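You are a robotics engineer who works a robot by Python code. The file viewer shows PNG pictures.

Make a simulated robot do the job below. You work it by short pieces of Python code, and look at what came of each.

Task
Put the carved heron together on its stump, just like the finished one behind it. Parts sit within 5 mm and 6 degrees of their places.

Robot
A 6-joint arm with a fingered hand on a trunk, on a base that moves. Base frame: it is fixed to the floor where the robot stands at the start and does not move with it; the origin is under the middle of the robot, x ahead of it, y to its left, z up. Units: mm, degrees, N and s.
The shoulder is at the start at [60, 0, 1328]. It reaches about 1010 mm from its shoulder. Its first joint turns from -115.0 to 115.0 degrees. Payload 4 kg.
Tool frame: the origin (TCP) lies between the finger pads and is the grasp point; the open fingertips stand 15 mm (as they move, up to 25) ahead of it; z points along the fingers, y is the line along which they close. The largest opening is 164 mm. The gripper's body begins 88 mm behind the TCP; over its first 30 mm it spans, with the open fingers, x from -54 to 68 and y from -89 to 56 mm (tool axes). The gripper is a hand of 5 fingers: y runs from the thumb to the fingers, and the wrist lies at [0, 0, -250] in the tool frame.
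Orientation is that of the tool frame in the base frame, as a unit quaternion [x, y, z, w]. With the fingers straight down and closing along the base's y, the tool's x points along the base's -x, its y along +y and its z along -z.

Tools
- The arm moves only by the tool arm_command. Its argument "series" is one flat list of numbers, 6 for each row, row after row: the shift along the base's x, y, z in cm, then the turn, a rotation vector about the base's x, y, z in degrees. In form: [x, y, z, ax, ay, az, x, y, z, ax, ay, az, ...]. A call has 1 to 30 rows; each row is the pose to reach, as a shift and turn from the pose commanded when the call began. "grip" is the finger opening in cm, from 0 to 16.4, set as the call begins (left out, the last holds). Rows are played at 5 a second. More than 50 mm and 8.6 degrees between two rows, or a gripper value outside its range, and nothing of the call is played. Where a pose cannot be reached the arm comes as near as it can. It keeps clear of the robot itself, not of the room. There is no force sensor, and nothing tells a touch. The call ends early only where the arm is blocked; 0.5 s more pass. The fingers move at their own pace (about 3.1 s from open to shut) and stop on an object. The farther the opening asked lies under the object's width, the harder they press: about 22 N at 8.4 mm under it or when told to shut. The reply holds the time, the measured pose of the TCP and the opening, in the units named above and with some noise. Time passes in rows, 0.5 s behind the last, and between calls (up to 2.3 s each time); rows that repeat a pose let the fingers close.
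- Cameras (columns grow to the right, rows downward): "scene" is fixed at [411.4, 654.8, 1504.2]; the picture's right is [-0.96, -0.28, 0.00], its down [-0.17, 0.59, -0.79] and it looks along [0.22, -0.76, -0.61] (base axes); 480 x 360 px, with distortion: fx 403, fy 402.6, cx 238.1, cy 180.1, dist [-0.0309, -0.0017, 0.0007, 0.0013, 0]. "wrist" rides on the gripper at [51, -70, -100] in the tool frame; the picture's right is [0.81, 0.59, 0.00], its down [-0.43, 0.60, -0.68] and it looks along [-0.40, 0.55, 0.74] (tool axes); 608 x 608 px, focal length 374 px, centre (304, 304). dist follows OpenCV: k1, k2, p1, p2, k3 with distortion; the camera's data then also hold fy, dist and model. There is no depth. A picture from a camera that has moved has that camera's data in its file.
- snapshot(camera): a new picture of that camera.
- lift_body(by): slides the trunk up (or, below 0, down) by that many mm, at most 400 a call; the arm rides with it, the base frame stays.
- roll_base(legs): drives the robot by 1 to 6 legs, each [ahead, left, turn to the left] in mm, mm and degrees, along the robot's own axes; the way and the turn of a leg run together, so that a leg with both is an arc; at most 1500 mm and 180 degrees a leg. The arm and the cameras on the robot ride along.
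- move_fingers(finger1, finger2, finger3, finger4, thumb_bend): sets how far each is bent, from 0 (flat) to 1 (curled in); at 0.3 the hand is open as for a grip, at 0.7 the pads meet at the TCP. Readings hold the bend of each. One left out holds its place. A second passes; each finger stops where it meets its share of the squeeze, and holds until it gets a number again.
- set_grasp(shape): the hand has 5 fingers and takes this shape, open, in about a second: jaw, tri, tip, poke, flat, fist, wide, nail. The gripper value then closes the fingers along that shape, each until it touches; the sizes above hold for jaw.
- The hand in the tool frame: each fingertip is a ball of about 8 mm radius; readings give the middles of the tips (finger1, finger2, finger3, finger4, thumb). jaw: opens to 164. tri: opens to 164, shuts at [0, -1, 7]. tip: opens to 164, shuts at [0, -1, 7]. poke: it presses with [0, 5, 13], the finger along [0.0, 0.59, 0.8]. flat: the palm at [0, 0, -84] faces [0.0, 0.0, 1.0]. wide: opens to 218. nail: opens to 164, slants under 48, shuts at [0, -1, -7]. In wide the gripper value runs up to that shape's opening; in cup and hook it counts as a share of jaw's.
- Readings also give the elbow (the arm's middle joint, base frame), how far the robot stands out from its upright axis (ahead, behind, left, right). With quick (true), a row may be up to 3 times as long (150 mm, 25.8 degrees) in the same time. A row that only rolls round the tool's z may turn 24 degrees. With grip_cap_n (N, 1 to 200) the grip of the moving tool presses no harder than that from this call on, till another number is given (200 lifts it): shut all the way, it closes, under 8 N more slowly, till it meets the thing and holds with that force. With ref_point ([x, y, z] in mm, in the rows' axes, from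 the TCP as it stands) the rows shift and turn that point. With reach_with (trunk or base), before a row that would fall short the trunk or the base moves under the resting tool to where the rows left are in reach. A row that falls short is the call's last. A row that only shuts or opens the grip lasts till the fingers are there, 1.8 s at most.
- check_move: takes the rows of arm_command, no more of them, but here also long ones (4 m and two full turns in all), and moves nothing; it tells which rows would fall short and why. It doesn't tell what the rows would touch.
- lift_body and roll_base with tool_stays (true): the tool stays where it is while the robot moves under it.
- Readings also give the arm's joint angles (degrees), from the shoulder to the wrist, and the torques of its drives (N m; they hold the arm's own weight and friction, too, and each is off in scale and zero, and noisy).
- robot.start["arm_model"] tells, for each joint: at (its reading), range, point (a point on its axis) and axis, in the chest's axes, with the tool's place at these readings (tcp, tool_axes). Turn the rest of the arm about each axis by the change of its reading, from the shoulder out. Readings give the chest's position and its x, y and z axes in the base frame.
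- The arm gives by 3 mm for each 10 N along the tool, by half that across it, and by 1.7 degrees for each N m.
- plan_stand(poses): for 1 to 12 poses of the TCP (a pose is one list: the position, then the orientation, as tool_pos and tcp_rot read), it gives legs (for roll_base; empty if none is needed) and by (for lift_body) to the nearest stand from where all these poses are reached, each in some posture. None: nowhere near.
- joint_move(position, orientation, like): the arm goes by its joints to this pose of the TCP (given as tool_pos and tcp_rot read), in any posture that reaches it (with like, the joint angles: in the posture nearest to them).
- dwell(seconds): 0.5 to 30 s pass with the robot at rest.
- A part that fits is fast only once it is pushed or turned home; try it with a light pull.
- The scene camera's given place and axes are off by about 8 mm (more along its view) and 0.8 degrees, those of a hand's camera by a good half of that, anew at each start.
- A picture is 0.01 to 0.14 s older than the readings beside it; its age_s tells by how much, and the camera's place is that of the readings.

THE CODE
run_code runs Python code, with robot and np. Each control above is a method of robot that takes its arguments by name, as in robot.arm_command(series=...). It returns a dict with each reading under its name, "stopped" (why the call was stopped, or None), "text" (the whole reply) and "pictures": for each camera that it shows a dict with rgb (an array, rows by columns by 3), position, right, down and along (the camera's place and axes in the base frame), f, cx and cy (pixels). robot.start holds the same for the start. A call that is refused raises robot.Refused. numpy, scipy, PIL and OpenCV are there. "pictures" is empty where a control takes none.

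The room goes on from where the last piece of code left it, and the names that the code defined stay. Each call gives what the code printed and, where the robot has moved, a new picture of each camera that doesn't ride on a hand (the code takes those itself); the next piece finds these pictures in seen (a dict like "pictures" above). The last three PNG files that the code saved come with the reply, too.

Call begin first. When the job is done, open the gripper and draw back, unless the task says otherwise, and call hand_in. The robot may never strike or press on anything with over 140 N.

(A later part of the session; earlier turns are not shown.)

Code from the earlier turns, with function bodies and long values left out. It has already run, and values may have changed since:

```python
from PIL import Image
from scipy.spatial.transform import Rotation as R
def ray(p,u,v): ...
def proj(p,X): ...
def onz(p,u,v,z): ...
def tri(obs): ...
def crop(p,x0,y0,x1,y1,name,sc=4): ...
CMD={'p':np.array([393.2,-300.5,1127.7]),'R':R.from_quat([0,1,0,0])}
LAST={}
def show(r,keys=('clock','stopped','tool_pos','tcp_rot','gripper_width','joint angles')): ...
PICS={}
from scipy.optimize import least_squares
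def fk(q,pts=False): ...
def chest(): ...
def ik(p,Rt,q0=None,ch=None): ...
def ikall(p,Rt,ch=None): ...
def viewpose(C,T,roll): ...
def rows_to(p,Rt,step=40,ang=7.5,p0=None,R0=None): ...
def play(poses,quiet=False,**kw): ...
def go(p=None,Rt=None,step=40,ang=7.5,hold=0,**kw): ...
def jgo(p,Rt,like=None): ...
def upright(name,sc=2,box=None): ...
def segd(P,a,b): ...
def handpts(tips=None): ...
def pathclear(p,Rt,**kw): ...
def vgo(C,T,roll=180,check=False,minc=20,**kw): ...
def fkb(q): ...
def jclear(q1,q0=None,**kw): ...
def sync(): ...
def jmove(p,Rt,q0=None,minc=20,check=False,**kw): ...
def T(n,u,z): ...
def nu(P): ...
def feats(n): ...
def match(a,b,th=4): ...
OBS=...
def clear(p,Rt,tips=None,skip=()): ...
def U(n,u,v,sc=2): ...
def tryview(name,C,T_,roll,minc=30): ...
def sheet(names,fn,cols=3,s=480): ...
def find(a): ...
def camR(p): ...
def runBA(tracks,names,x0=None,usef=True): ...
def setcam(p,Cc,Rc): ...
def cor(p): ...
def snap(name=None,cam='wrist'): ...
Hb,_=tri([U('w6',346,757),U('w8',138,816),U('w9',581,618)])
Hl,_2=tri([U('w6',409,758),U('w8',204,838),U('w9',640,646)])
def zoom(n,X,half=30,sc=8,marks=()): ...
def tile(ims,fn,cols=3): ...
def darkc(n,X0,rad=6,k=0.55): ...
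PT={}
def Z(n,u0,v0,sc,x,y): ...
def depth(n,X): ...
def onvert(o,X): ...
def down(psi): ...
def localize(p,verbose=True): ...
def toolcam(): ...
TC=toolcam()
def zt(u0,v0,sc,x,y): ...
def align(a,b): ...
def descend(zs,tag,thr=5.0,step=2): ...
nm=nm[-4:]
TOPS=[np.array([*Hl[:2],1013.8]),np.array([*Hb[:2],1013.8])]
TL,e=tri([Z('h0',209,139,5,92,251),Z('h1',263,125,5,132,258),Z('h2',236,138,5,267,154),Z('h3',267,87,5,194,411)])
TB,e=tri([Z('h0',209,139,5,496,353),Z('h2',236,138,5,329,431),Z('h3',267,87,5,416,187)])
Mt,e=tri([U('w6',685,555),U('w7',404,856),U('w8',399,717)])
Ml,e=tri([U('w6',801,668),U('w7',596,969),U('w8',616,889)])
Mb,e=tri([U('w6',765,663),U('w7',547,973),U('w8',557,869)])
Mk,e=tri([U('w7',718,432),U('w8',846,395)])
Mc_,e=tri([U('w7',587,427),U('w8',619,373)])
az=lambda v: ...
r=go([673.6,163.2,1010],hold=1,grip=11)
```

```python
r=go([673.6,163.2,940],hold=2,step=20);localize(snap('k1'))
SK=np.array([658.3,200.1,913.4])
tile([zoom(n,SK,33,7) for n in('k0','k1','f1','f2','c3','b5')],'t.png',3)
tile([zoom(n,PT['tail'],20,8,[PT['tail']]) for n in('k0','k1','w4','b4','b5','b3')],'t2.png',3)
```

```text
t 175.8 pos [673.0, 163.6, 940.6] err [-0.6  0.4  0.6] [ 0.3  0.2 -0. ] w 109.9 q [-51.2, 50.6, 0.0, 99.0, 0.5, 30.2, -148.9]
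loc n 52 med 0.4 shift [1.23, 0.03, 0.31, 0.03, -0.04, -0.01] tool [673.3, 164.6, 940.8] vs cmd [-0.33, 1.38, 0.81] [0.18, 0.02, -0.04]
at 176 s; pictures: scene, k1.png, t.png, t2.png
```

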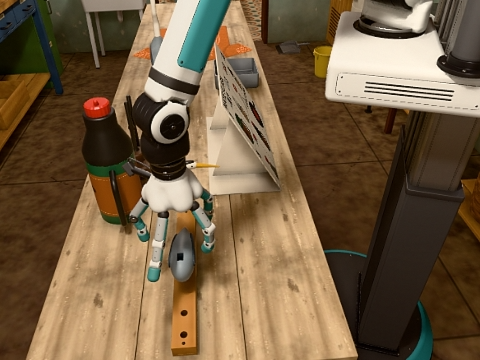

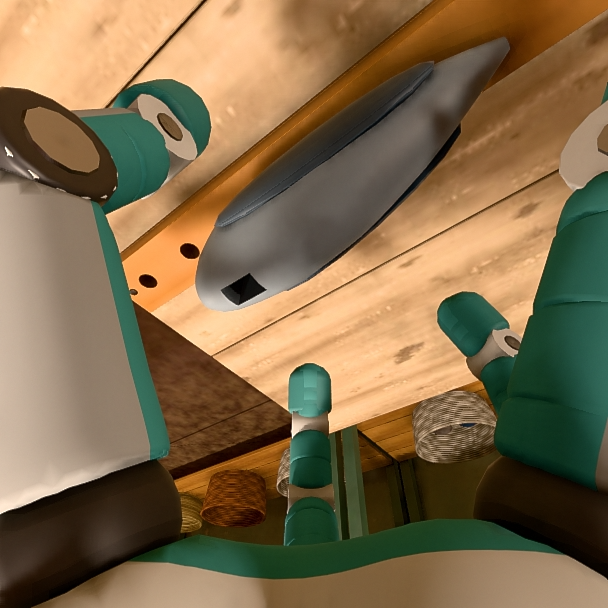

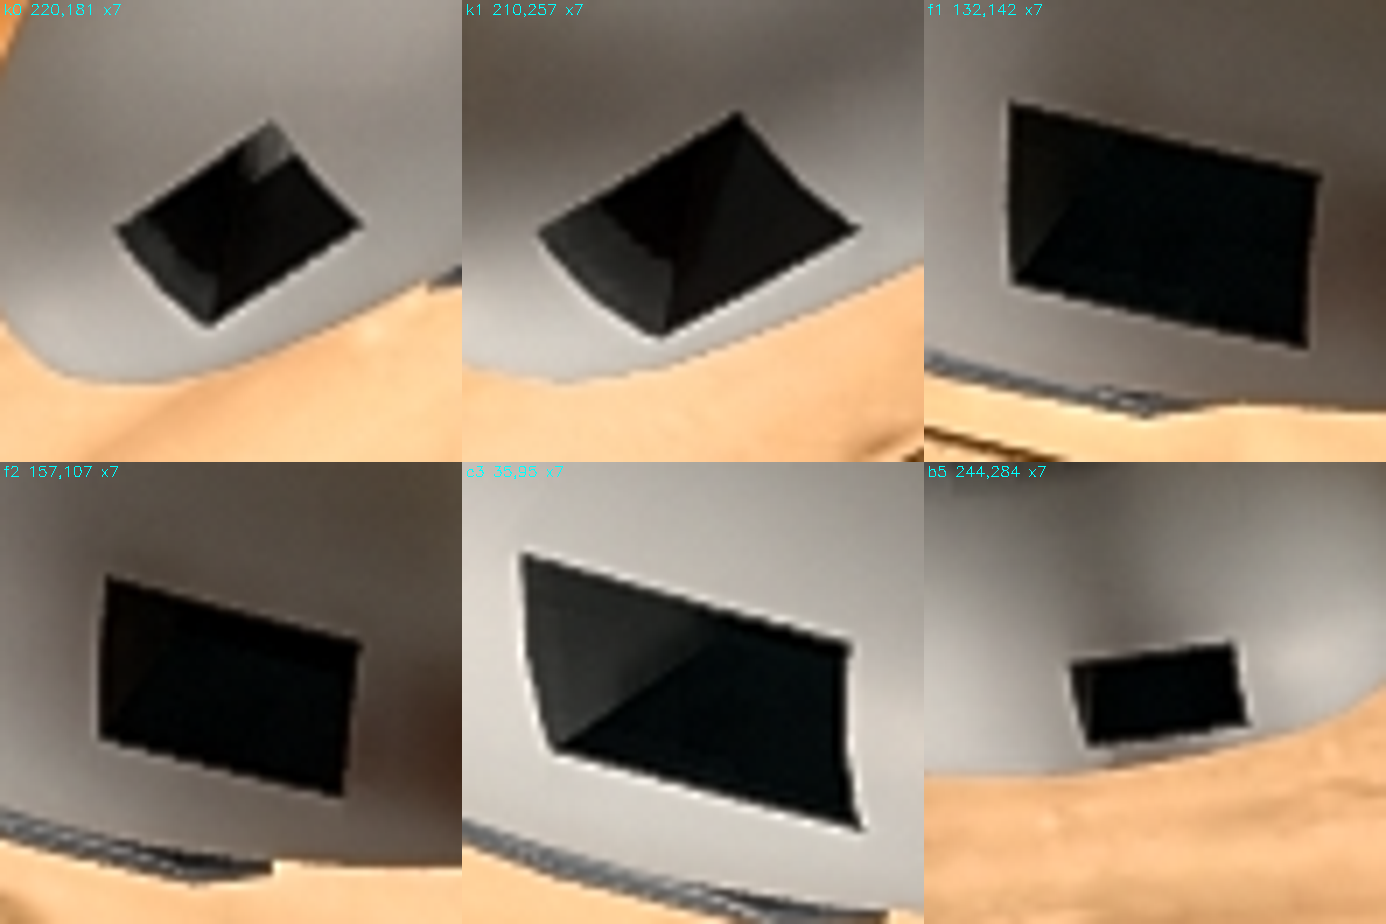

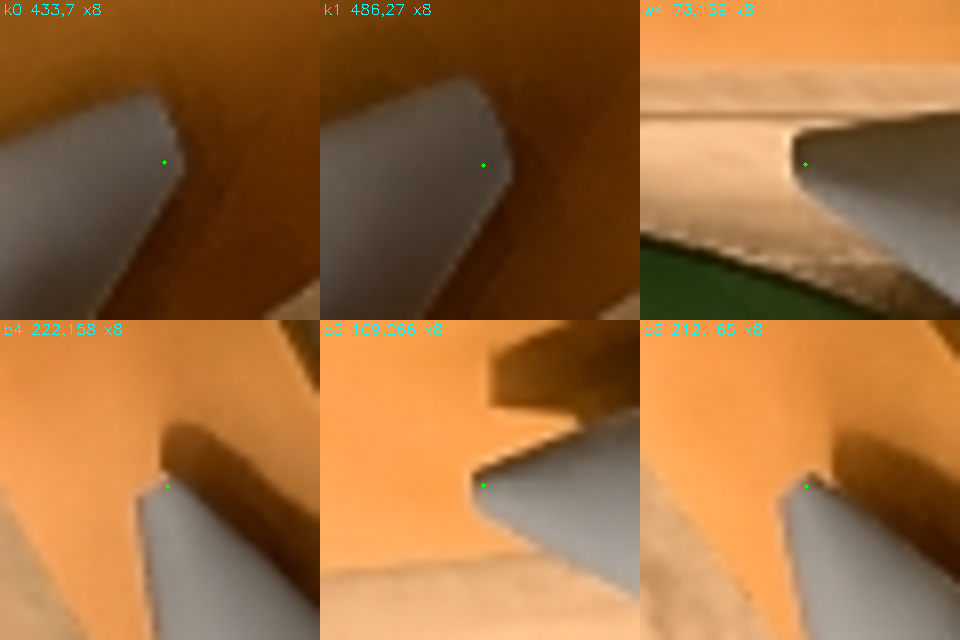

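```python
def ZZ(n,X,half,sc,x,y):
    u,v=proj(PICS[n],X)[0];return Z(n,int(round(u))-half,int(round(v))-half,sc,x%(2*half*sc),y%(2*half*sc))
cs=dict(rf=[('k0',273,120),('k1',739,112),('f1',1011,281),('f2',99,739),('c3',553,751),('b5',1088,746)],
        rn=[('k0',365,225),('k1',860,228),('f1',1009,101),('f2',106,575),('c3',521,552),('b5',1069,662)],
        ff=[('k0',116,230),('k1',537,233),('f1',1308,349),('f2',344,798),('c3',863,831),('b5',1249,726)],
        fn=[('k0',208,329),('k1',659,339),('f1',1321,175),('f2',361,643),('c3',851,644),('b5',1234,642)])
BP={}
for k,o in cs.items():
    BP[k],e=tri([ZZ(n,SK,33,7,x,y) for n,x,y in o]);print(k,np.round(BP[k],2).tolist(),e)
BP['tail'],e=tri([ZZ(n,PT['tail'],20,8,x,y) for n,x,y in(('k0',171,128),('k1',494,122),('w4',792,160),('b4',153,485),('b5',474,486),('b3',797,486))]);print(BP['tail'],e)
SC=np.mean([BP[k] for k in cs],0);print('sock',SC,'len',np.linalg.norm(BP['rf']-BP['ff']),np.linalg.norm(BP['rn']-BP['fn']),'w',np.linalg.norm(BP['rf']-BP['rn']),np.linalg.norm(BP['ff']-BP['fn']),az(BP['tail']-SC),az(BP['rf']-BP['ff']),az(BP['rn']-BP['fn']))
bu=(BP['tail']-SC)*[1,1,0];print(np.linalg.norm(bu));bu/=np.linalg.norm(bu);bn=np.cross([0,0,1],bu)
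# rack holes
o=[(n,*darkc(n,[620.5,302.5,826],9,0.6)) for n in('k0','k1','f1','f2')];RH1,e=tri([(PICS[n],u,v) for n,u,v,a in o]);print(RH1,e)
def onplane(o,P,nrm):
    c,d=ray(*o);return c+d*((P-c)@nrm)/(d@nrm)
for x,y in((1045,172),(1195,175)):
    P_=onplane(Z('w4',78,125,3,x-660,y+35),SC,bn);print('pin',P_,(P_-SC)@bu)
tile([zoom('w4',[230,195],45,12),],'t.png',1)
```

```text
rf [666.86, 193.67, 913.45] [0.2, 0.2, 0.3, 0.2, 0.2, 0.1]
rn [655.86, 189.57, 913.46] [0.2, 0.2, 0.2, 0.2, 0.2, 0.1]
ff [660.63, 210.31, 912.55] [0.3, 0.2, 0.4, 0.1, 0.2, 0.1]
fn [649.67, 206.3, 912.56] [0.2, 0.2, 0.3, 0.1, 0.1, 0.1]
[707.6  67.2 848.3] [0.1, 0.1, 0.5, 0.6, 0.7, 0.5]
sock [658.3 200.  913. ] len 17.786849116110687 17.85909004222908 w 11.739733960517926 11.669664515793238 -69.6 -69.5 -69.7
141.64252412162244
[620.5 302.1 827.6] [0.1, 0.1, 0.2, 0.1]
pin [678.3 146.  836.4] 57.59450120637027
pin [665.3 181.1 837.3] 20.171148512034872
at 176 s; pictures: t.png
```

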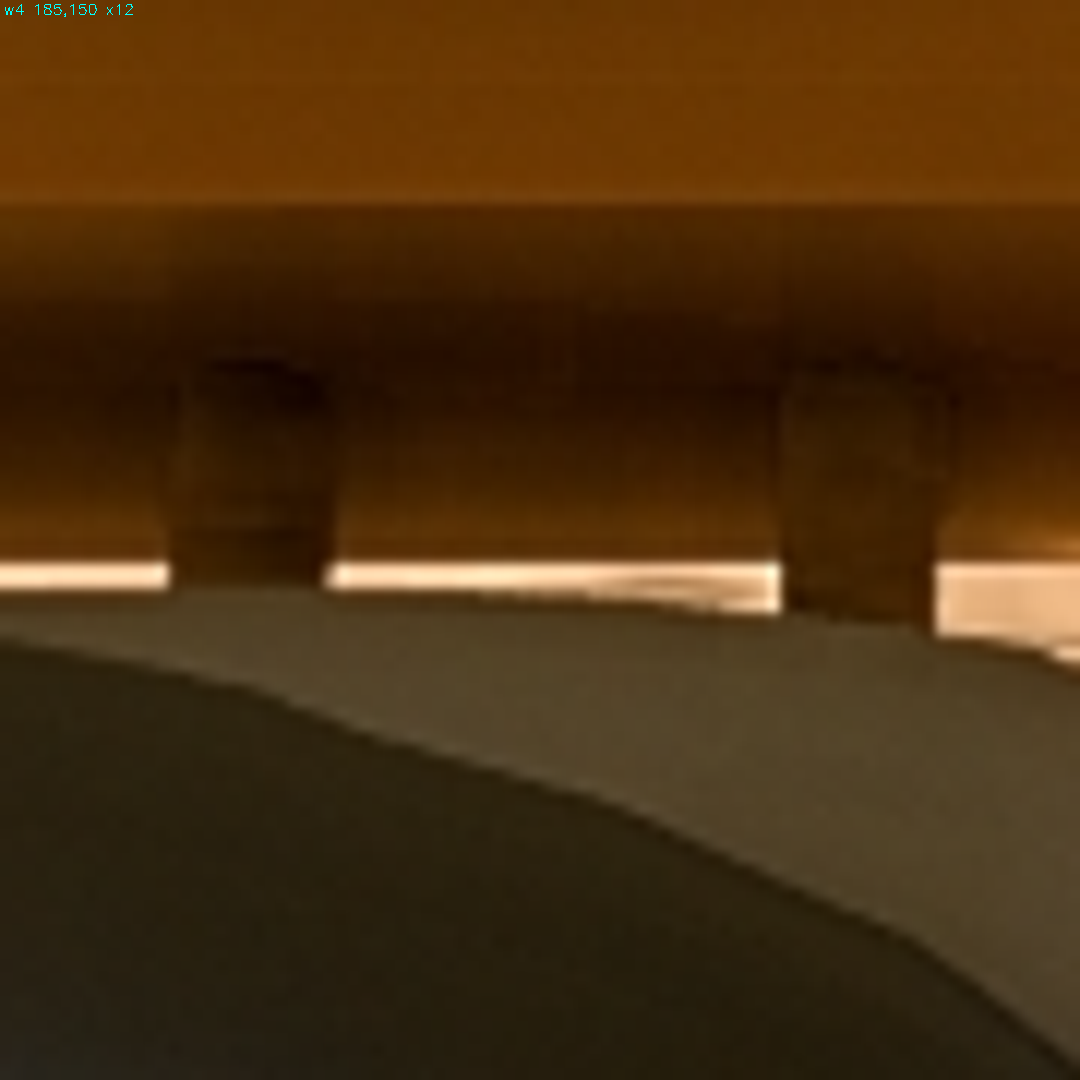

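```python
pp=[onplane(Z('w4',185,150,12,x,575),SC,bn) for x in(251,858)];print(pp,[(P_-SC)@bu for P_ in pp])
BO=(pp[0]+pp[1])/2;BO[2]=870;print(BO)
BR=R.from_matrix(np.c_[bu,bn,[0,0,1]])   # body frame: x to the tail
BL={k:BR.inv().apply(v-BO) for k,v in BP.items()};print(BL)
Rg=down(az(bu)+180);pg=BO+Rg.apply([0,2.4,0]);pg[2]=875
go([pg[0],pg[1],915],Rg,step=15,grip=9.5);r=go(pg,step=10,hold=2);localize(snap('k2'));print(r['fingertips'])
```

```text
[array([678.4, 145.8, 839.5]), array([665.3, 181.1, 839.5])] [np.float64(57.82566597979617), np.float64(20.072999534611988)]
[671.8 163.5 870. ]
{'rf': array([-30.1,   5.9,  43.4]), 'rn': array([-30. ,  -5.9,  43.5]), 'ff': array([-47.8,   5.8,  42.6]), 'fn': array([-47.9,  -5.8,  42.6]), 'tail': array([102.7,   0. , -21.7])}
t 176.7 pos [670.1, 163.5, 914.4] err [ 0.5  0.9 -0.6] [ 0.   0.3 -0. ] w 90.9 q [-51.4, 53.8, 0.0, 97.9, 0.6, 28.2, -149.2]
t 178.2 pos [669.0, 163.1, 875.2] err [-0.6  0.5  0.2] [ 0.   0.3 -0. ] w 95.2 q [-51.4, 59.2, 0.0, 95.2, 0.6, 25.5, -149.3]
loc n 13 med 0.7 shift [0.82, 0.12, 0.45, -0.01, -0.02, -0.06] tool [669.9, 163.3, 875.0] vs cmd [0.37, 0.65, -0.02] [0.07, 0.2, 0.03]
[[112.6, -37.2, -10.7], [32.7, 45.0, 5.8], [-33.4, 45.2, 6.6], [-112.0, -36.6, -9.8], [0.0, -56.1, 6.6]]
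at 178 s; pictures: scene, k2.png
```

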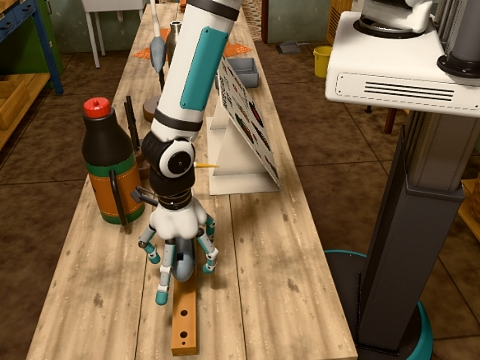

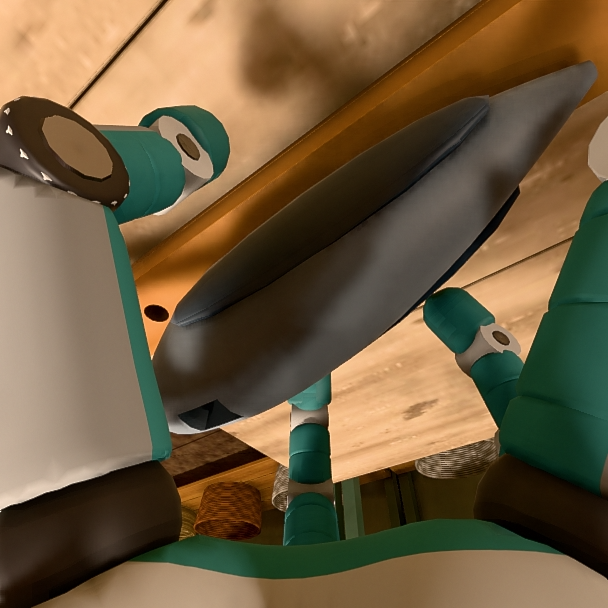

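```python
r=go(grip=6.5,hold=4);print(r['fingertips'])
r=go(grip=0.0,hold=8);print(r['fingertips'],r['bend']);localize(snap('k3'))
def bodyview(n,pts=None):
    pts=list(BP.values()) if pts is None else pts
    tile([zoom(n,[215,412],45,6,pts),zoom(n,[570,85],36,7,pts)],'t.png',2)
bodyview('k3')
```

```text
t 180.4 pos [669.0, 163.2, 875.4] err [-0.6  0.6  0.4] [ 0.1  0.1 -0. ] w 65.4 q [-51.4, 59.2, 0.0, 95.2, 0.6, 25.5, -149.3]
[[112.3, -36.9, -10.2], [23.8, 33.1, 7.2], [-24.0, 31.5, 7.2], [-113.3, -37.5, -9.7], [0.0, -40.4, 5.6]]
t 183.3 pos [669.0, 163.2, 874.9] err [-0.6  0.6 -0.1] [ 0.   0.3 -0. ] w 48.3 q [-51.4, 59.2, 0.0, 95.2, 0.7, 25.5, -149.3]
[[91.7, -30.3, 4.0], [16.4, 24.3, 4.6], [-15.4, 24.1, 4.7], [-88.7, -29.4, 5.0], [0.3, -32.1, 6.1]] [0.25, 0.6, 0.61, 0.27, 0.58]
loc n 10 med 0.35 shift [0.16, 0.33, -0.11, 0.02, -0.02, -0.04] tool [669.4, 163.5, 874.1] vs cmd [-0.21, 0.9, -0.86] [0.1, 0.21, 0.06]
at 183 s; pictures: scene, k3.png, t.png
```

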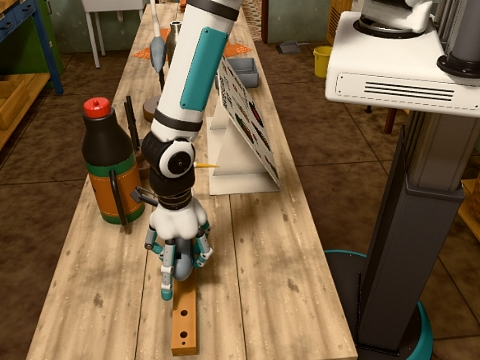

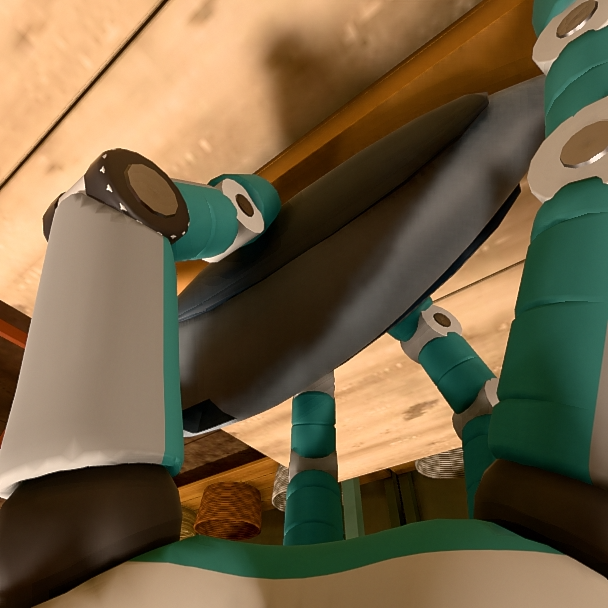

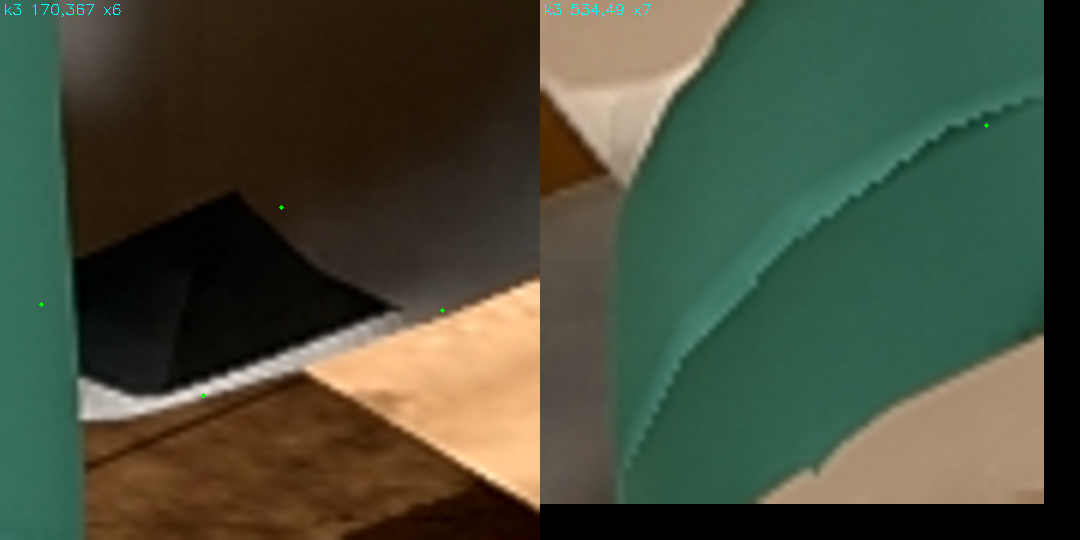

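```python
r=robot.move_fingers(finger1=0.0,finger4=0.0);LAST.update(r);print(r['text'])
localize(snap('k4'));bodyview('k4')
```

```text
clock: 184.2
tool_pos: [668.9, 163.2, 874.9]
tcp_rot: [0.821, -0.571, -0.002, 0.001]
gripper_width: 93.9
shape: fingers
bend: [0.1, 0.6, 0.61, 0.1, 0.58]
fingertips: [[108.0, -35.2, -7.7], [16.4, 24.3, 4.6], [-15.4, 24.1, 4.7], [-109.2, -36.7, -8.0], [0.3, -32.1, 6.1]]
joint angles: [-51.4, 59.2, 0.0, 95.2, 0.7, 25.5, -149.3]
joint torques: [-0.77, -34.17, -1.84, -3.86, -0.03, 0.03, -0.07]
elbow: [539.6, -8.5, 1475.1]
trunk travel left (down, up): [-856.0, 134.0]
robot x, y, heading: [275.5, -256.5, 0.3]
stands out: [506.0, 319.0, 545.0, 308.0]
chest position: [281.3, -256.5, 1326.9]
chest axes: [[1.0, 0.0052, -0.0012], [-0.0052, 1.0, -0.0028], [0.0012, 0.0028, 1.0]]
loc n 15 med 0.51 shift [0.76, -0.03, 0.42, -0.03, -0.04, -0.12] tool [669.9, 163.2, 874.6] vs cmd [0.34, 0.59, -0.36] [0.06, 0.2, -0.04]
at 184 s; pictures: scene, k4.png, t.png
```

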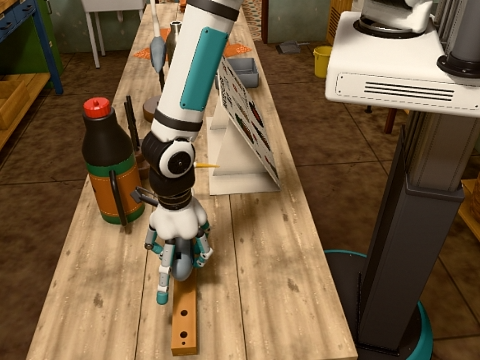

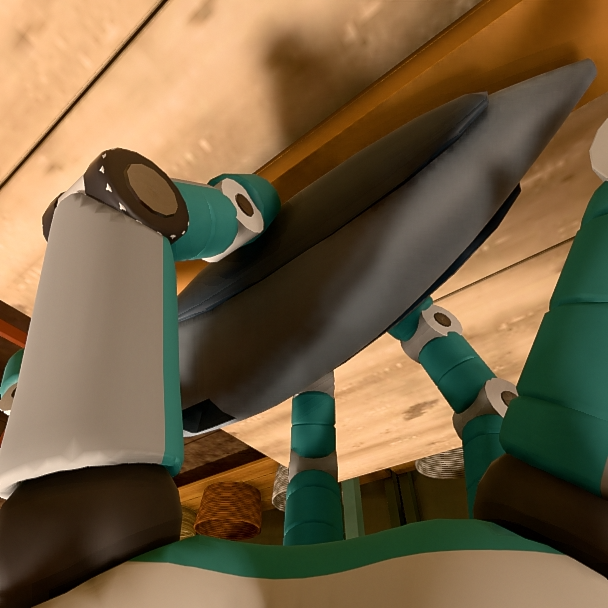

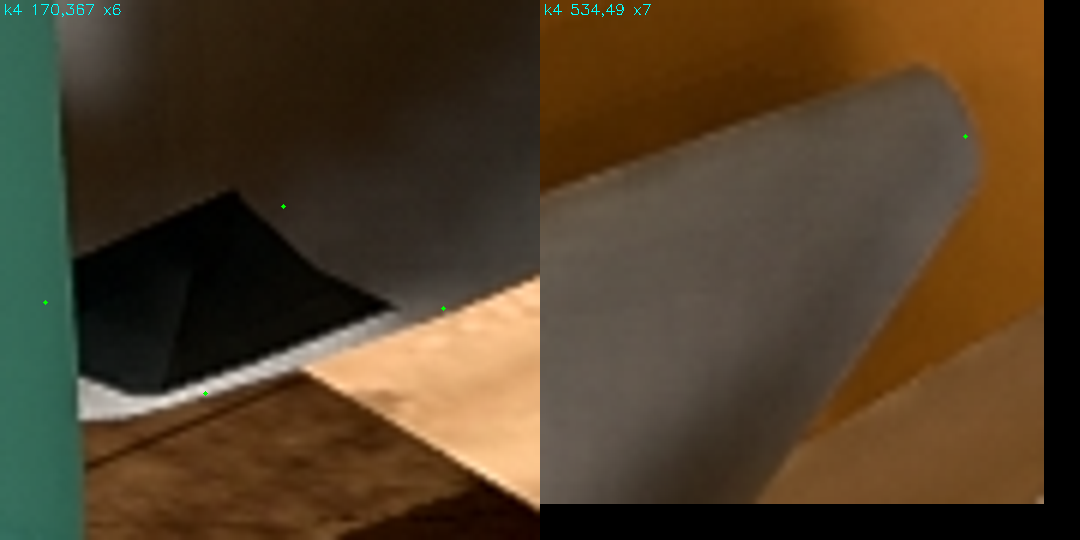

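```python
r=go(CMD['p']+[0,0,10],step=3,hold=1);print(r['joint torques'],r['fingertips']);localize(snap('k5'))
r=go(CMD['p']+[0,0,45],step=6,hold=1);print(r['joint torques'],r['fingertips']);localize(snap('k6'))
tile([zoom(n,c,45,5) for c in([215,412],[540,110]) for n in('k2','k4','k6')],'t.png',3)
```

```text
t 185.6 pos [669.5, 163.8, 885.2] err [-0.1  1.2  0.2] [ 0.1  0.1 -0. ] w 97.9 q [-51.4, 57.9, 0.0, 95.9, 0.6, 26.1, -149.3]
[-1.42, -33.34, -1.86, -4.21, -0.05, 0.14, 0.01] [[111.8, -35.8, -10.2], [16.4, 24.3, 4.6], [-14.7, 22.2, 4.8], [-110.3, -35.3, -10.5], [0.3, -32.1, 6.1]]
loc n 10 med 0.3 shift [0.82, -0.46, 0.51, -0.06, 0.01, -0.0] tool [670.0, 163.6, 884.6] vs cmd [0.44, 0.98, -0.38] [0.13, 0.17, -0.03]
t 187.8 pos [670.2, 162.4, 930.4] err [ 0.6 -0.2  0.4] [ 0.1  0.1 -0. ] w 97.9 q [-51.4, 51.6, 0.0, 99.2, 0.6, 29.0, -149.3]
[-1.37, -33.29, -1.75, -3.98, 0.02, 0.04, -0.01] [[111.8, -35.8, -10.2], [16.4, 24.3, 4.6], [-14.7, 22.2, 4.8], [-110.3, -35.3, -10.5], [0.3, -32.1, 6.1]]
loc n 12 med 0.54 shift [0.41, -0.12, -0.21, -0.01, -0.06, 0.02] tool [670.0, 162.9, 931.0] vs cmd [0.44, 0.25, 0.97] [0.15, 0.08, 0.11]
at 188 s; pictures: scene, k5.png, k6.png, t.png
```

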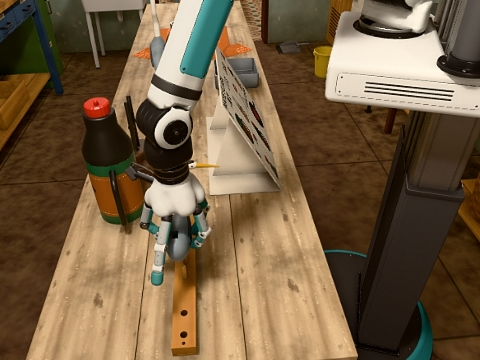

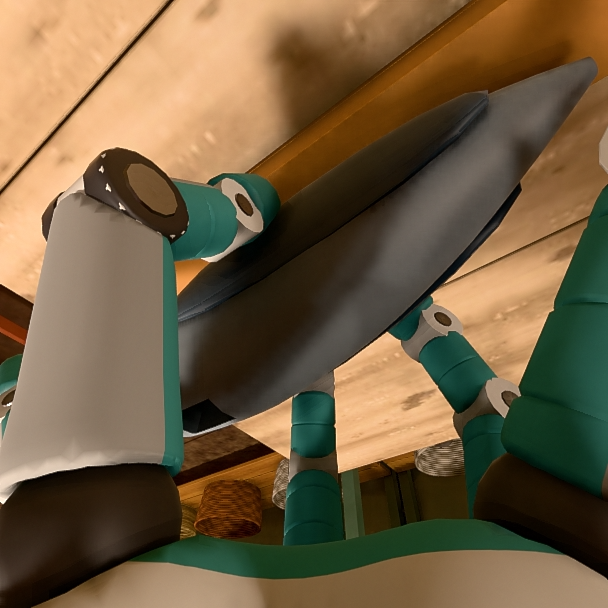

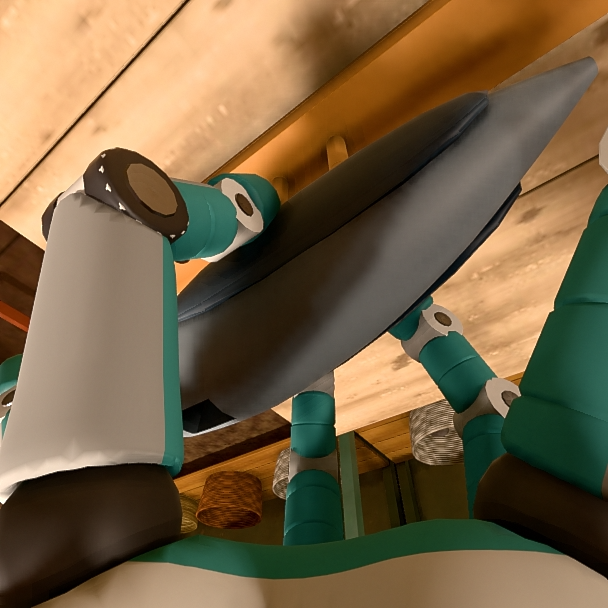

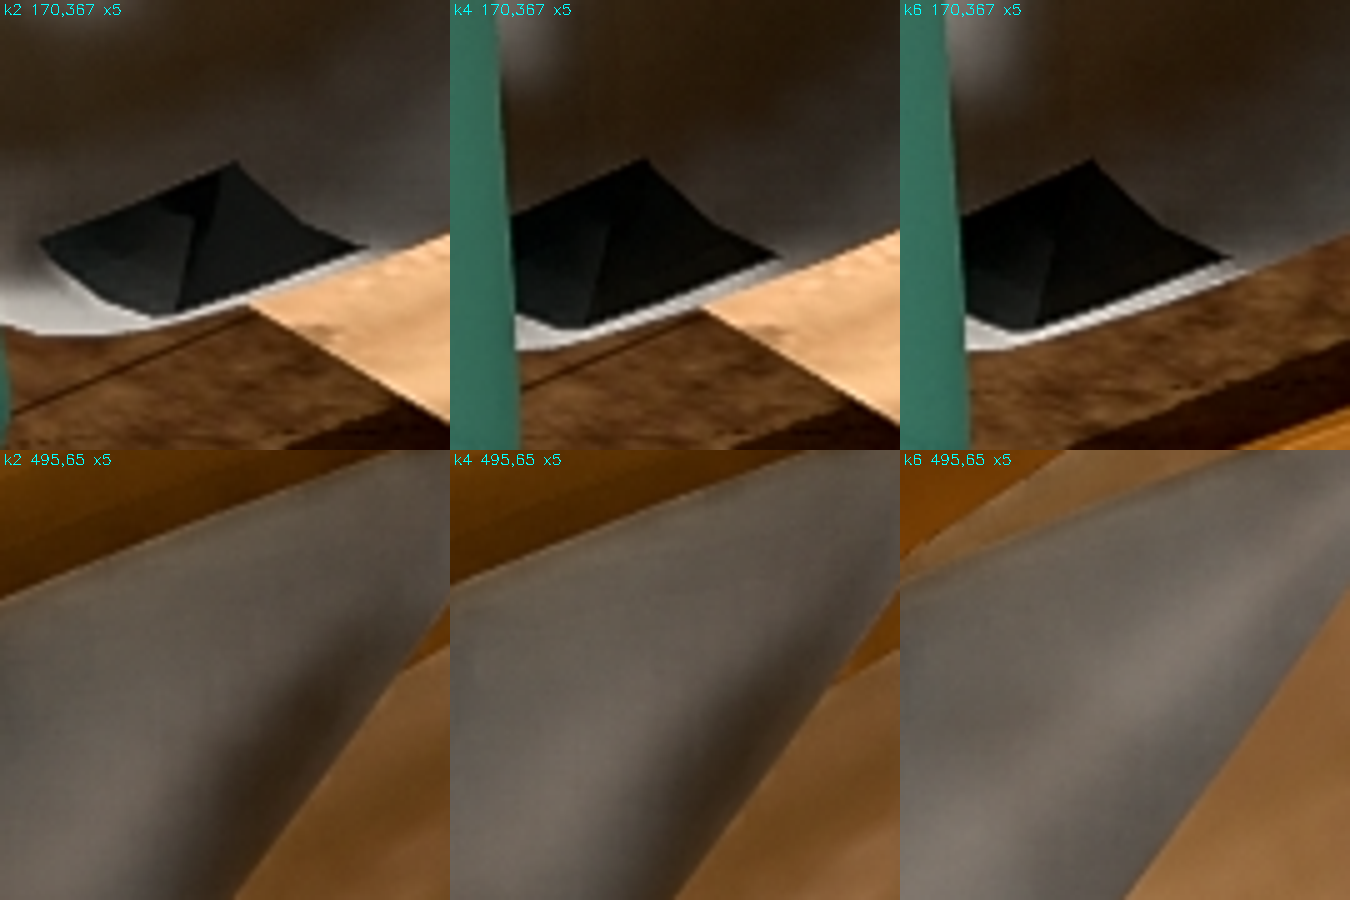

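```python
def zoomg(n,c,half,sc,gam=0.6,marks=()):
    a=zoom(n,c,half,sc,marks);return (255*(a/255.)**gam).astype(np.uint8)
Wn,e=tri([(PICS['k2'],489,97),(PICS['k1'],433,63),(PICS['k0'],398,37)]);print(Wn,e,BR.inv().apply(Wn-BO))
Wf,e=tri([(PICS['k2'],519,187),(PICS['k1'],461,126),(PICS['k0'],420,88)]);print(Wf,e,BR.inv().apply(Wf-BO))
tile([zoomg(n,c,20,8) for c in([485,100],[515,192],[588,72]) for n in('k2','k6')]+[zoomg('k1',Wn,20,8),zoomg('k1',Wf,20,8),zoomg('k0',Wn,20,8),zoomg('k0',Wf,20,8)],'t.png',4)
tile([zoomg(n,[212,415],36,9) for n in('k2','k6')],'t2.png',2)
```

```text
[711.1 100.2 858. ] [0.2, 0.5, 0.3] [ 73.   14.8 -12. ]
[683.9  91.3 863.9] [0.4, 0.3, 0.1] [ 71.9 -13.8  -6.1]
at 188 s; pictures: t.png, t2.png
```

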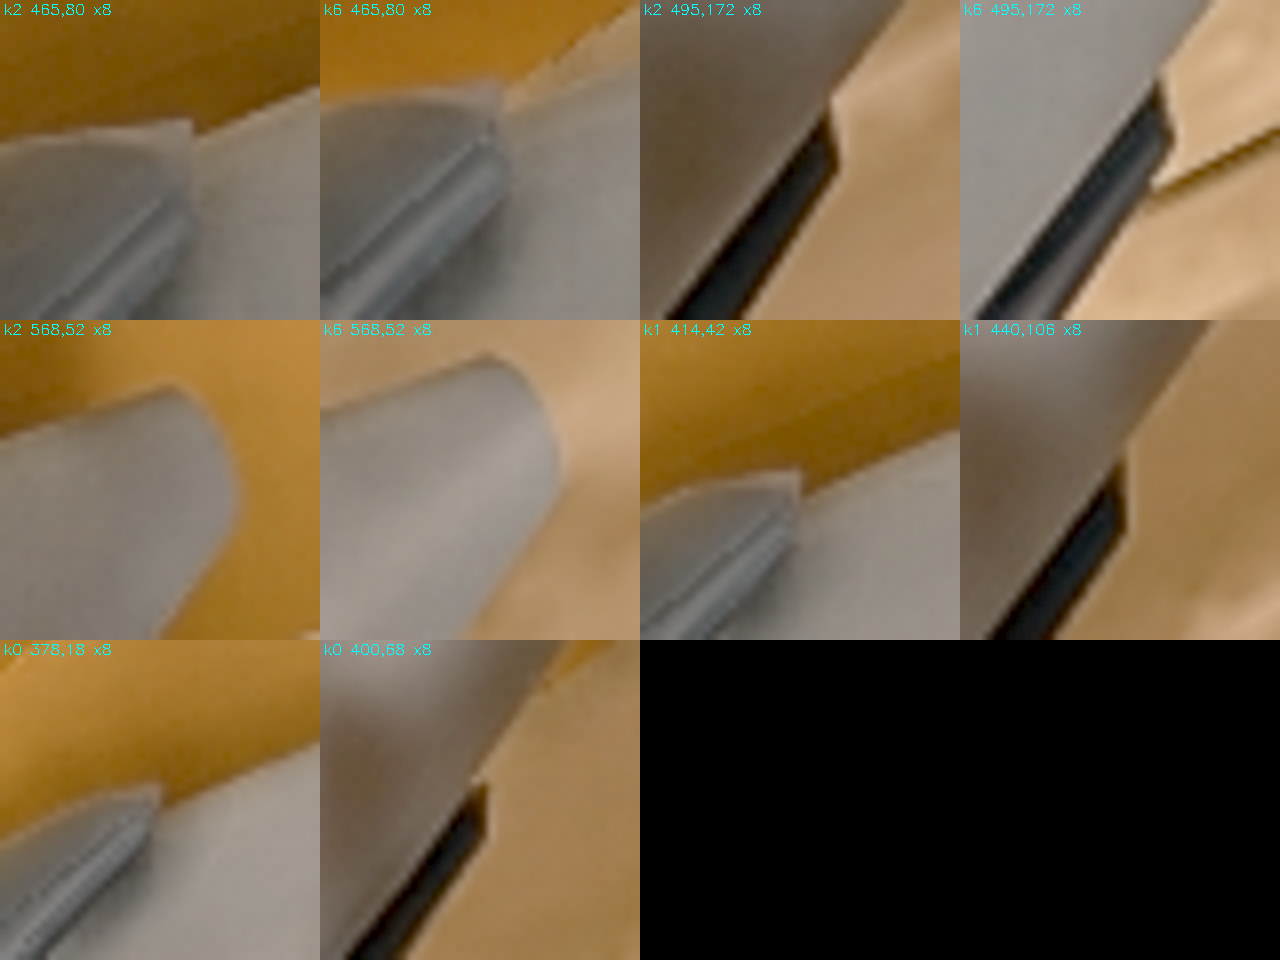

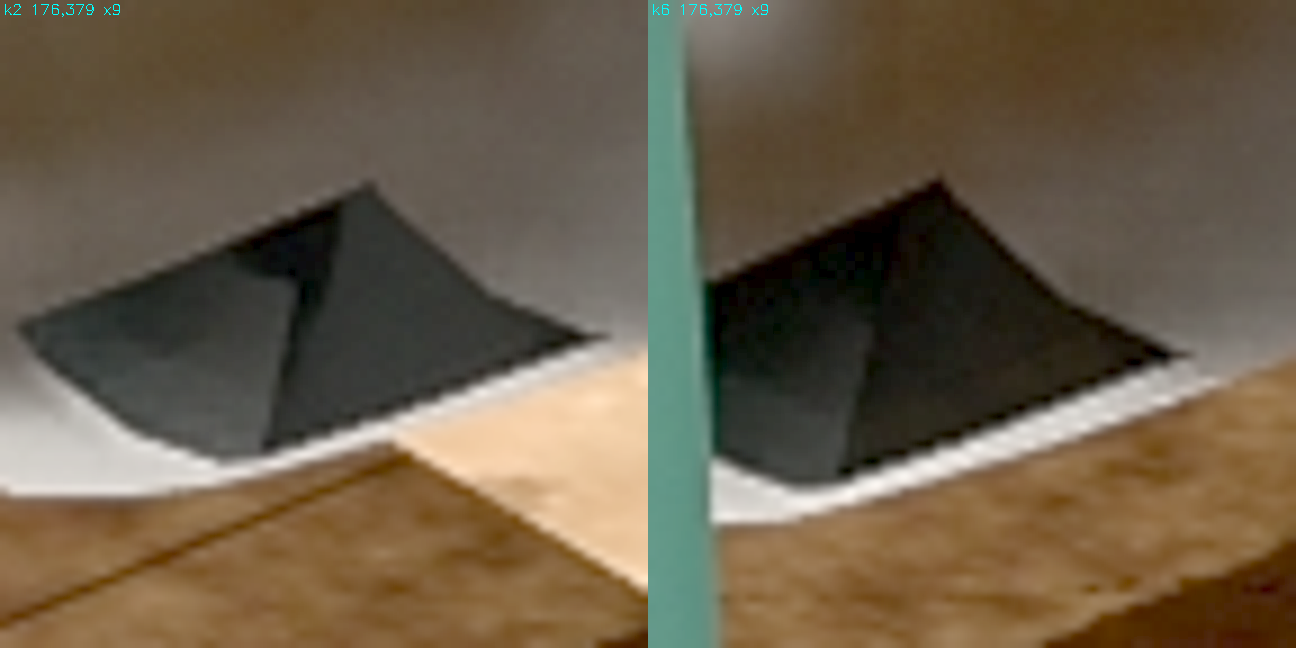

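```python
Wn,e=tri([Z('k2',465,80,8,192,120),Z('k1',414,42,8,801-640,470-320),Z('k0',378,18,8,162,785-640)]);print(BR.inv().apply(Wn-BO),e)
Wf,e=tri([Z('k2',495,172,8,840-640,168),Z('k1',440,106,8,1127-960,530-320),Z('k0',400,68,8,488-320,832-640)]);print(BR.inv().apply(Wf-BO),e)
BL['wn']=BR.inv().apply(Wn-BO);BL['wf']=BR.inv().apply(Wf-BO)
o2=dict(rf=zt(176,379,9,369,180),rn=zt(176,379,9,610,336),fn=zt(176,379,9,261,454),tail=zt(568,52,8,210,445-320),wn=zt(465,80,8,192,120),wf=zt(495,172,8,200,168))
o6=dict(rf=zt(176,379,9,940-648,176),rn=zt(176,379,9,1192-648,353),fn=zt(176,379,9,835-648,479),tail=zt(568,52,8,529-320,414-320),wn=zt(465,80,8,503-320,81),wf=zt(495,172,8,1176-960,146))
def pnp(L,obs,t0,R0_,bias=None):
    ks=list(obs);X=np.array([L[k] for k in ks]);uv=np.array([obs[k] for k in ks])
    if bias is not None: uv=uv+np.array([bias[k] for k in ks])
    def f(x): return (proj(TC,(R.from_rotvec(x[3:],degrees=True)*R0_).apply(X)+t0+x[:3])-uv).ravel()
    s=least_squares(f,np.zeros(6));cov=np.linalg.inv(s.jac.T@s.jac)*0.3**2
    print('dx',np.round(s.x,2).tolist(),'sd',np.round(np.sqrt(np.diag(cov)),2).tolist(),'res',np.round(s.fun,1).tolist())
    return t0+s.x[:3],R.from_rotvec(s.x[3:],degrees=True)*R0_,dict(zip(ks,s.fun.reshape(-1,2)))
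tp,tR=PICS['k2']['true'];t0=tR.inv().apply(BO-tp);R0_=tR.inv()*BR;print(t0)
t2,R2,bias=pnp(BL,o2,t0,R0_)
tB,RB,_=pnp(BL,o6,t0,R0_,bias)
print(tB,[RB.apply([s*18.85,0,-30])+tB for s in(-1,1)])
```

```text
[ 73.4  15.2 -12.6] [0.0, 0.2, 0.2]
[ 71.2 -15.7  -5.7] [0.1, 0.3, 0.3]
[ 0.5 -1.8  5. ]
dx [-0.19, 0.08, 0.57, 0.19, 0.46, -0.15] sd [0.07, 0.12, 0.08, 0.27, 0.11, 0.12] res [0.3, 0.1, 0.0, -0.4, -0.3, 0.3, 0.4, 0.3, -0.4, -0.1, -0.1, -0.2]
dx [0.15, -1.83, -1.56, -2.65, -0.47, -0.39] sd [0.07, 0.12, 0.07, 0.25, 0.11, 0.12] res [0.0, -0.1, 0.1, -0.2, 0.0, 0.3, 0.3, 0.2, -0.2, -0.2, -0.3, 0.0]
[ 0.6 -3.7  3.4] [array([-18.4,  -2.3,  33.3]), array([19.3, -2.5, 33.5])]
at 188 s; pictures: none, as the robot has not moved
```

```python
OBS.pop('body')
su=(TB-TL)*[1,1,0];su/=np.linalg.norm(su);SR=R.from_matrix(np.c_[su,np.cross([0,0,1],su),[0,0,1]]);SO=(TB+TL)/2;print(az(su),SO)
def body_tool(z,dxy=(0,0)):
    Rt=SR*RB.inv();return np.array([SO[0]+dxy[0],SO[1]+dxy[1],z])-Rt.apply(tB),Rt
go([672,160,1190],step=25)
go([730,30,1200],down(20),step=25,ang=6)
go([790,-110,1200],down(-70),step=25,ang=6)
p_,Rt=body_tool(1195);go(p_,Rt,step=25)
p_,Rt=body_tool(1100);r=go(p_,Rt,step=15,hold=2);print(r['fingertips'])
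localize(snap('m0'))
tile([zoomg('m0',c,20,8) for c in([485,100],[515,192],[588,72])]+[zoomg('m0',[212,415],36,9)[:, :],],'t.png',4)
```

```text
110.0 [ 954.7 -189.1 1014.3]
t 190.6 pos [671.0, 159.9, 1191.8] err [-1.  -0.1  1.8] [ 0.1  0.1 -0. ] w 97.9 q [-51.0, 23.1, 0.0, 101.0, 0.3, 55.8, -149.3]
t 194.1 pos [730.0, 31.1, 1200.0] err [0.  1.1 0. ] [ 0.2 -0.2 -0.1] w 97.9 q [-36.1, 15.7, 0.0, 110.3, -0.1, 53.8, -73.5]
t 198.3 pos [789.2, -108.9, 1199.5] err [-0.8  1.1 -0.5] [ 0.1 -0.1  0.1] w 97.9 q [-17.8, 14.1, 0.0, 112.4, 0.1, 53.3, -2.0]
t 200.9 pos [959.1, -189.9, 1197.0] err [ 0.6 -1.4 -1.2] [ 0.  -0.1  0.1] w 97.9 q [-6.1, 37.8, 0.0, 76.8, -0.1, 67.7, -13.4]
t 203.0 pos [959.5, -188.3, 1102.6] err [ 1.   0.2 -0.6] [ 0.  -0.1  0.1] w 97.9 q [-6.1, 44.7, 0.0, 79.6, -0.1, 57.9, -13.3]
[[111.8, -35.8, -10.2], [16.9, 23.8, 4.5], [-14.7, 22.2, 4.8], [-110.3, -35.3, -10.5], [0.3, -32.1, 6.1]]
loc n 67 med 0.27 shift [-0.31, -0.4, -0.12, -0.01, -0.04, -0.1] tool [959.2, -187.6, 1103.8] vs cmd [0.73, 0.84, 0.6] [0.17, -0.06, 0.1]
at 203 s; pictures: scene, m0.png
```

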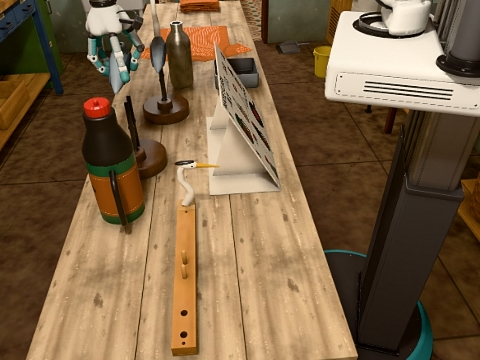

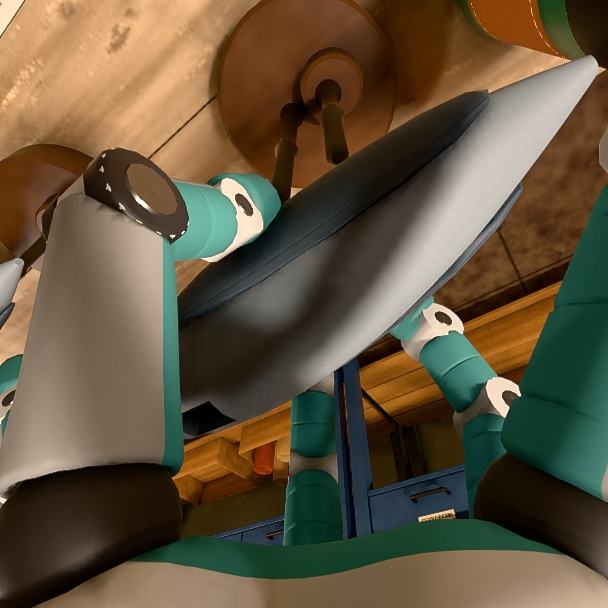

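```python
def bodycheck(n):
    tile([zoomg(n,c,20,8) for c in([485,100],[515,192],[588,72])]+[zoomg(n,[212,415],36,9,0.45)],'chk.png',4)
    A=Image.open('chk.png');W=Image.new('RGB',(1000,960))
    for i,c in enumerate(([485,100],[515,192],[588,72])): W.paste(Image.fromarray(zoomg(n,c,20,8)),(0,320*i))
    W.paste(Image.fromarray(zoomg(n,[212,415],36,9,0.45)),(320,0));W.save('chk.png')
bodycheck('m0')
print(proj(PICS['m0'],[TB,TL,Hb,Hl]))
tile([zoomg('m0',[320,130],50,8,0.6,[TB,TL,Hb,Hl])],'t.png',1)
```

```text
[[336.6 156.8]
 [278.5 197.9]
 [327.8  93.3]
 [292.  114.6]]
at 203 s; pictures: chk.png, t.png
```

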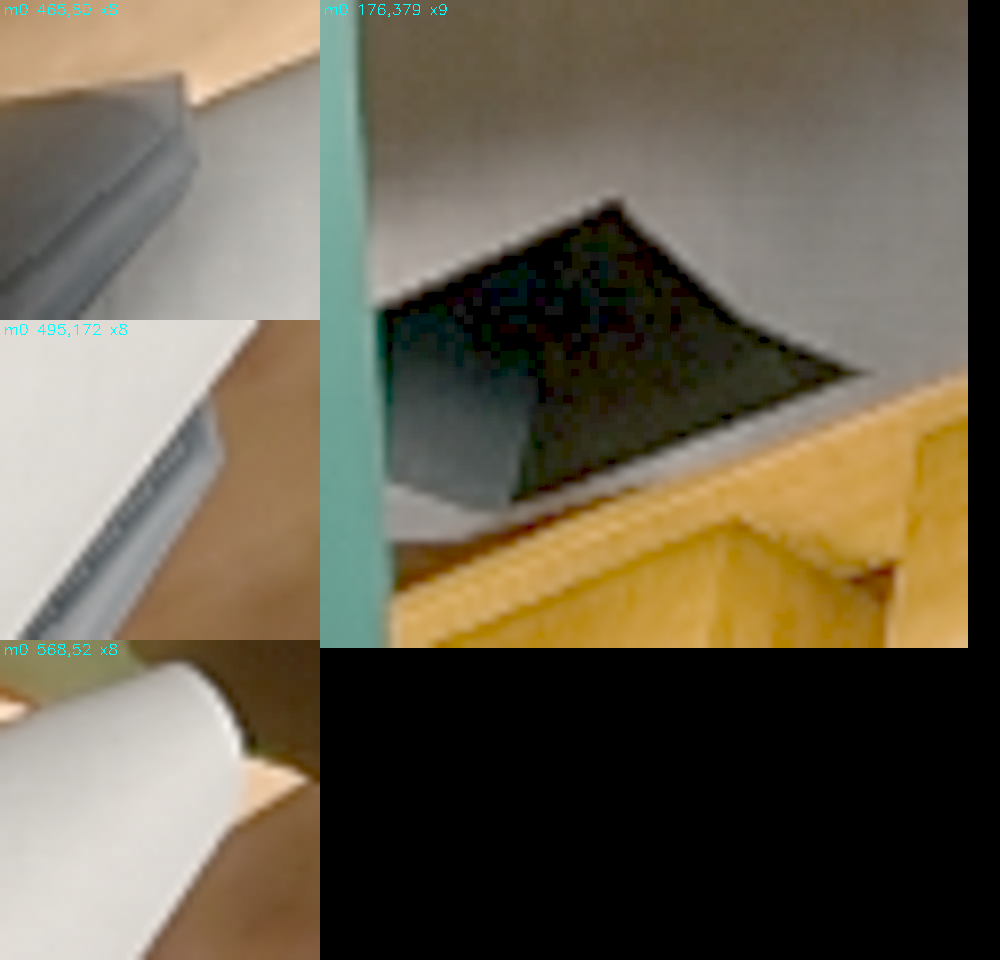

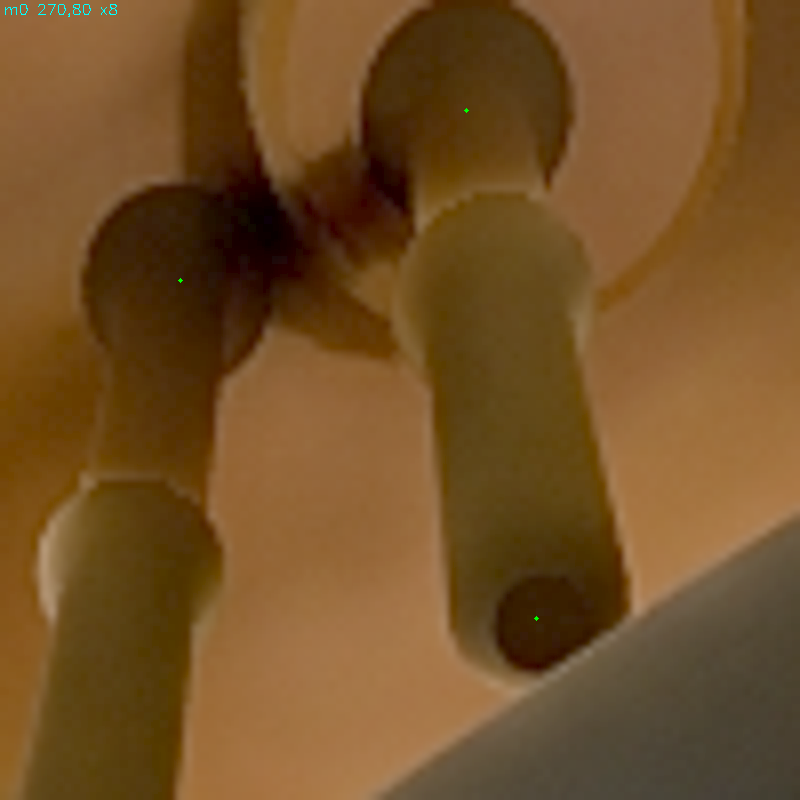

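```python
om=dict(rf=zt(176,379,9,297,197),rn=zt(176,379,9,552,372),fn=zt(176,379,9,193,502),tail=zt(568,52,8,219,78),wn=zt(465,80,8,183,74),wf=zt(495,172,8,223,136))
tB,RB,_=pnp(BL,om,t0,R0_,bias);print(tB,[RB.apply([s*18.85,0,-30])+tB for s in(-1,1)])
def holes(n):
    tp,tR=PICS[n]['true'];H=[tp+tR.apply(RB.apply([s*18.85,0,-30])+tB) for s in(-1,1)]
    print('hole-leg',np.round(H[0]-TL,2).tolist(),np.round(H[1]-TB,2).tolist(),'tilt',np.round((tR*RB*SR.inv()).as_rotvec(degrees=True),2).tolist());return (H[0]-TL+H[1]-TB)/2
p_,Rt=body_tool(1056);r=go(p_+[-.5,-.6,0],Rt,step=8,hold=2);localize(snap('m1'));d=holes('m1');print(r['joint torques'])
s=snap('s3','scene');tile([zoom('s3',[122,90],35,12)],'t.png',1);bodycheck('m1')
```

```text
dx [0.28, -1.82, -2.22, -2.63, -0.56, -0.78] sd [0.07, 0.12, 0.07, 0.25, 0.11, 0.12] res [-0.0, -0.1, -0.0, -0.1, 0.2, 0.2, -0.0, 0.0, -0.0, -0.4, -0.1, 0.5]
[ 0.8 -3.7  2.7] [array([-18.3,  -2.1,  32.6]), array([19.4, -2.6, 32.9])]
t 204.7 pos [958.3, -189.2, 1058.6] err [0.3 0.  0. ] [0.1 0.  0. ] w 97.9 q [-6.1, 48.7, 0.0, 79.9, -0.1, 53.8, -12.8]
loc n 70 med 0.27 shift [-0.16, -0.02, -0.07, 0.01, 0.04, 0.01] tool [958.1, -188.3, 1057.9] vs cmd [0.06, 0.97, -0.67] [-0.0, 0.03, 0.0]
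hole-leg [-0.48, 0.44, 11.0] [-0.43, 0.3, 11.13] tilt [-0.0, 0.03, 0.0]
[-0.57, -36.08, -1.66, -6.06, 0.06, 0.15, -0.09]
at 205 s; pictures: scene, s3.png, t.png, chk.png
```

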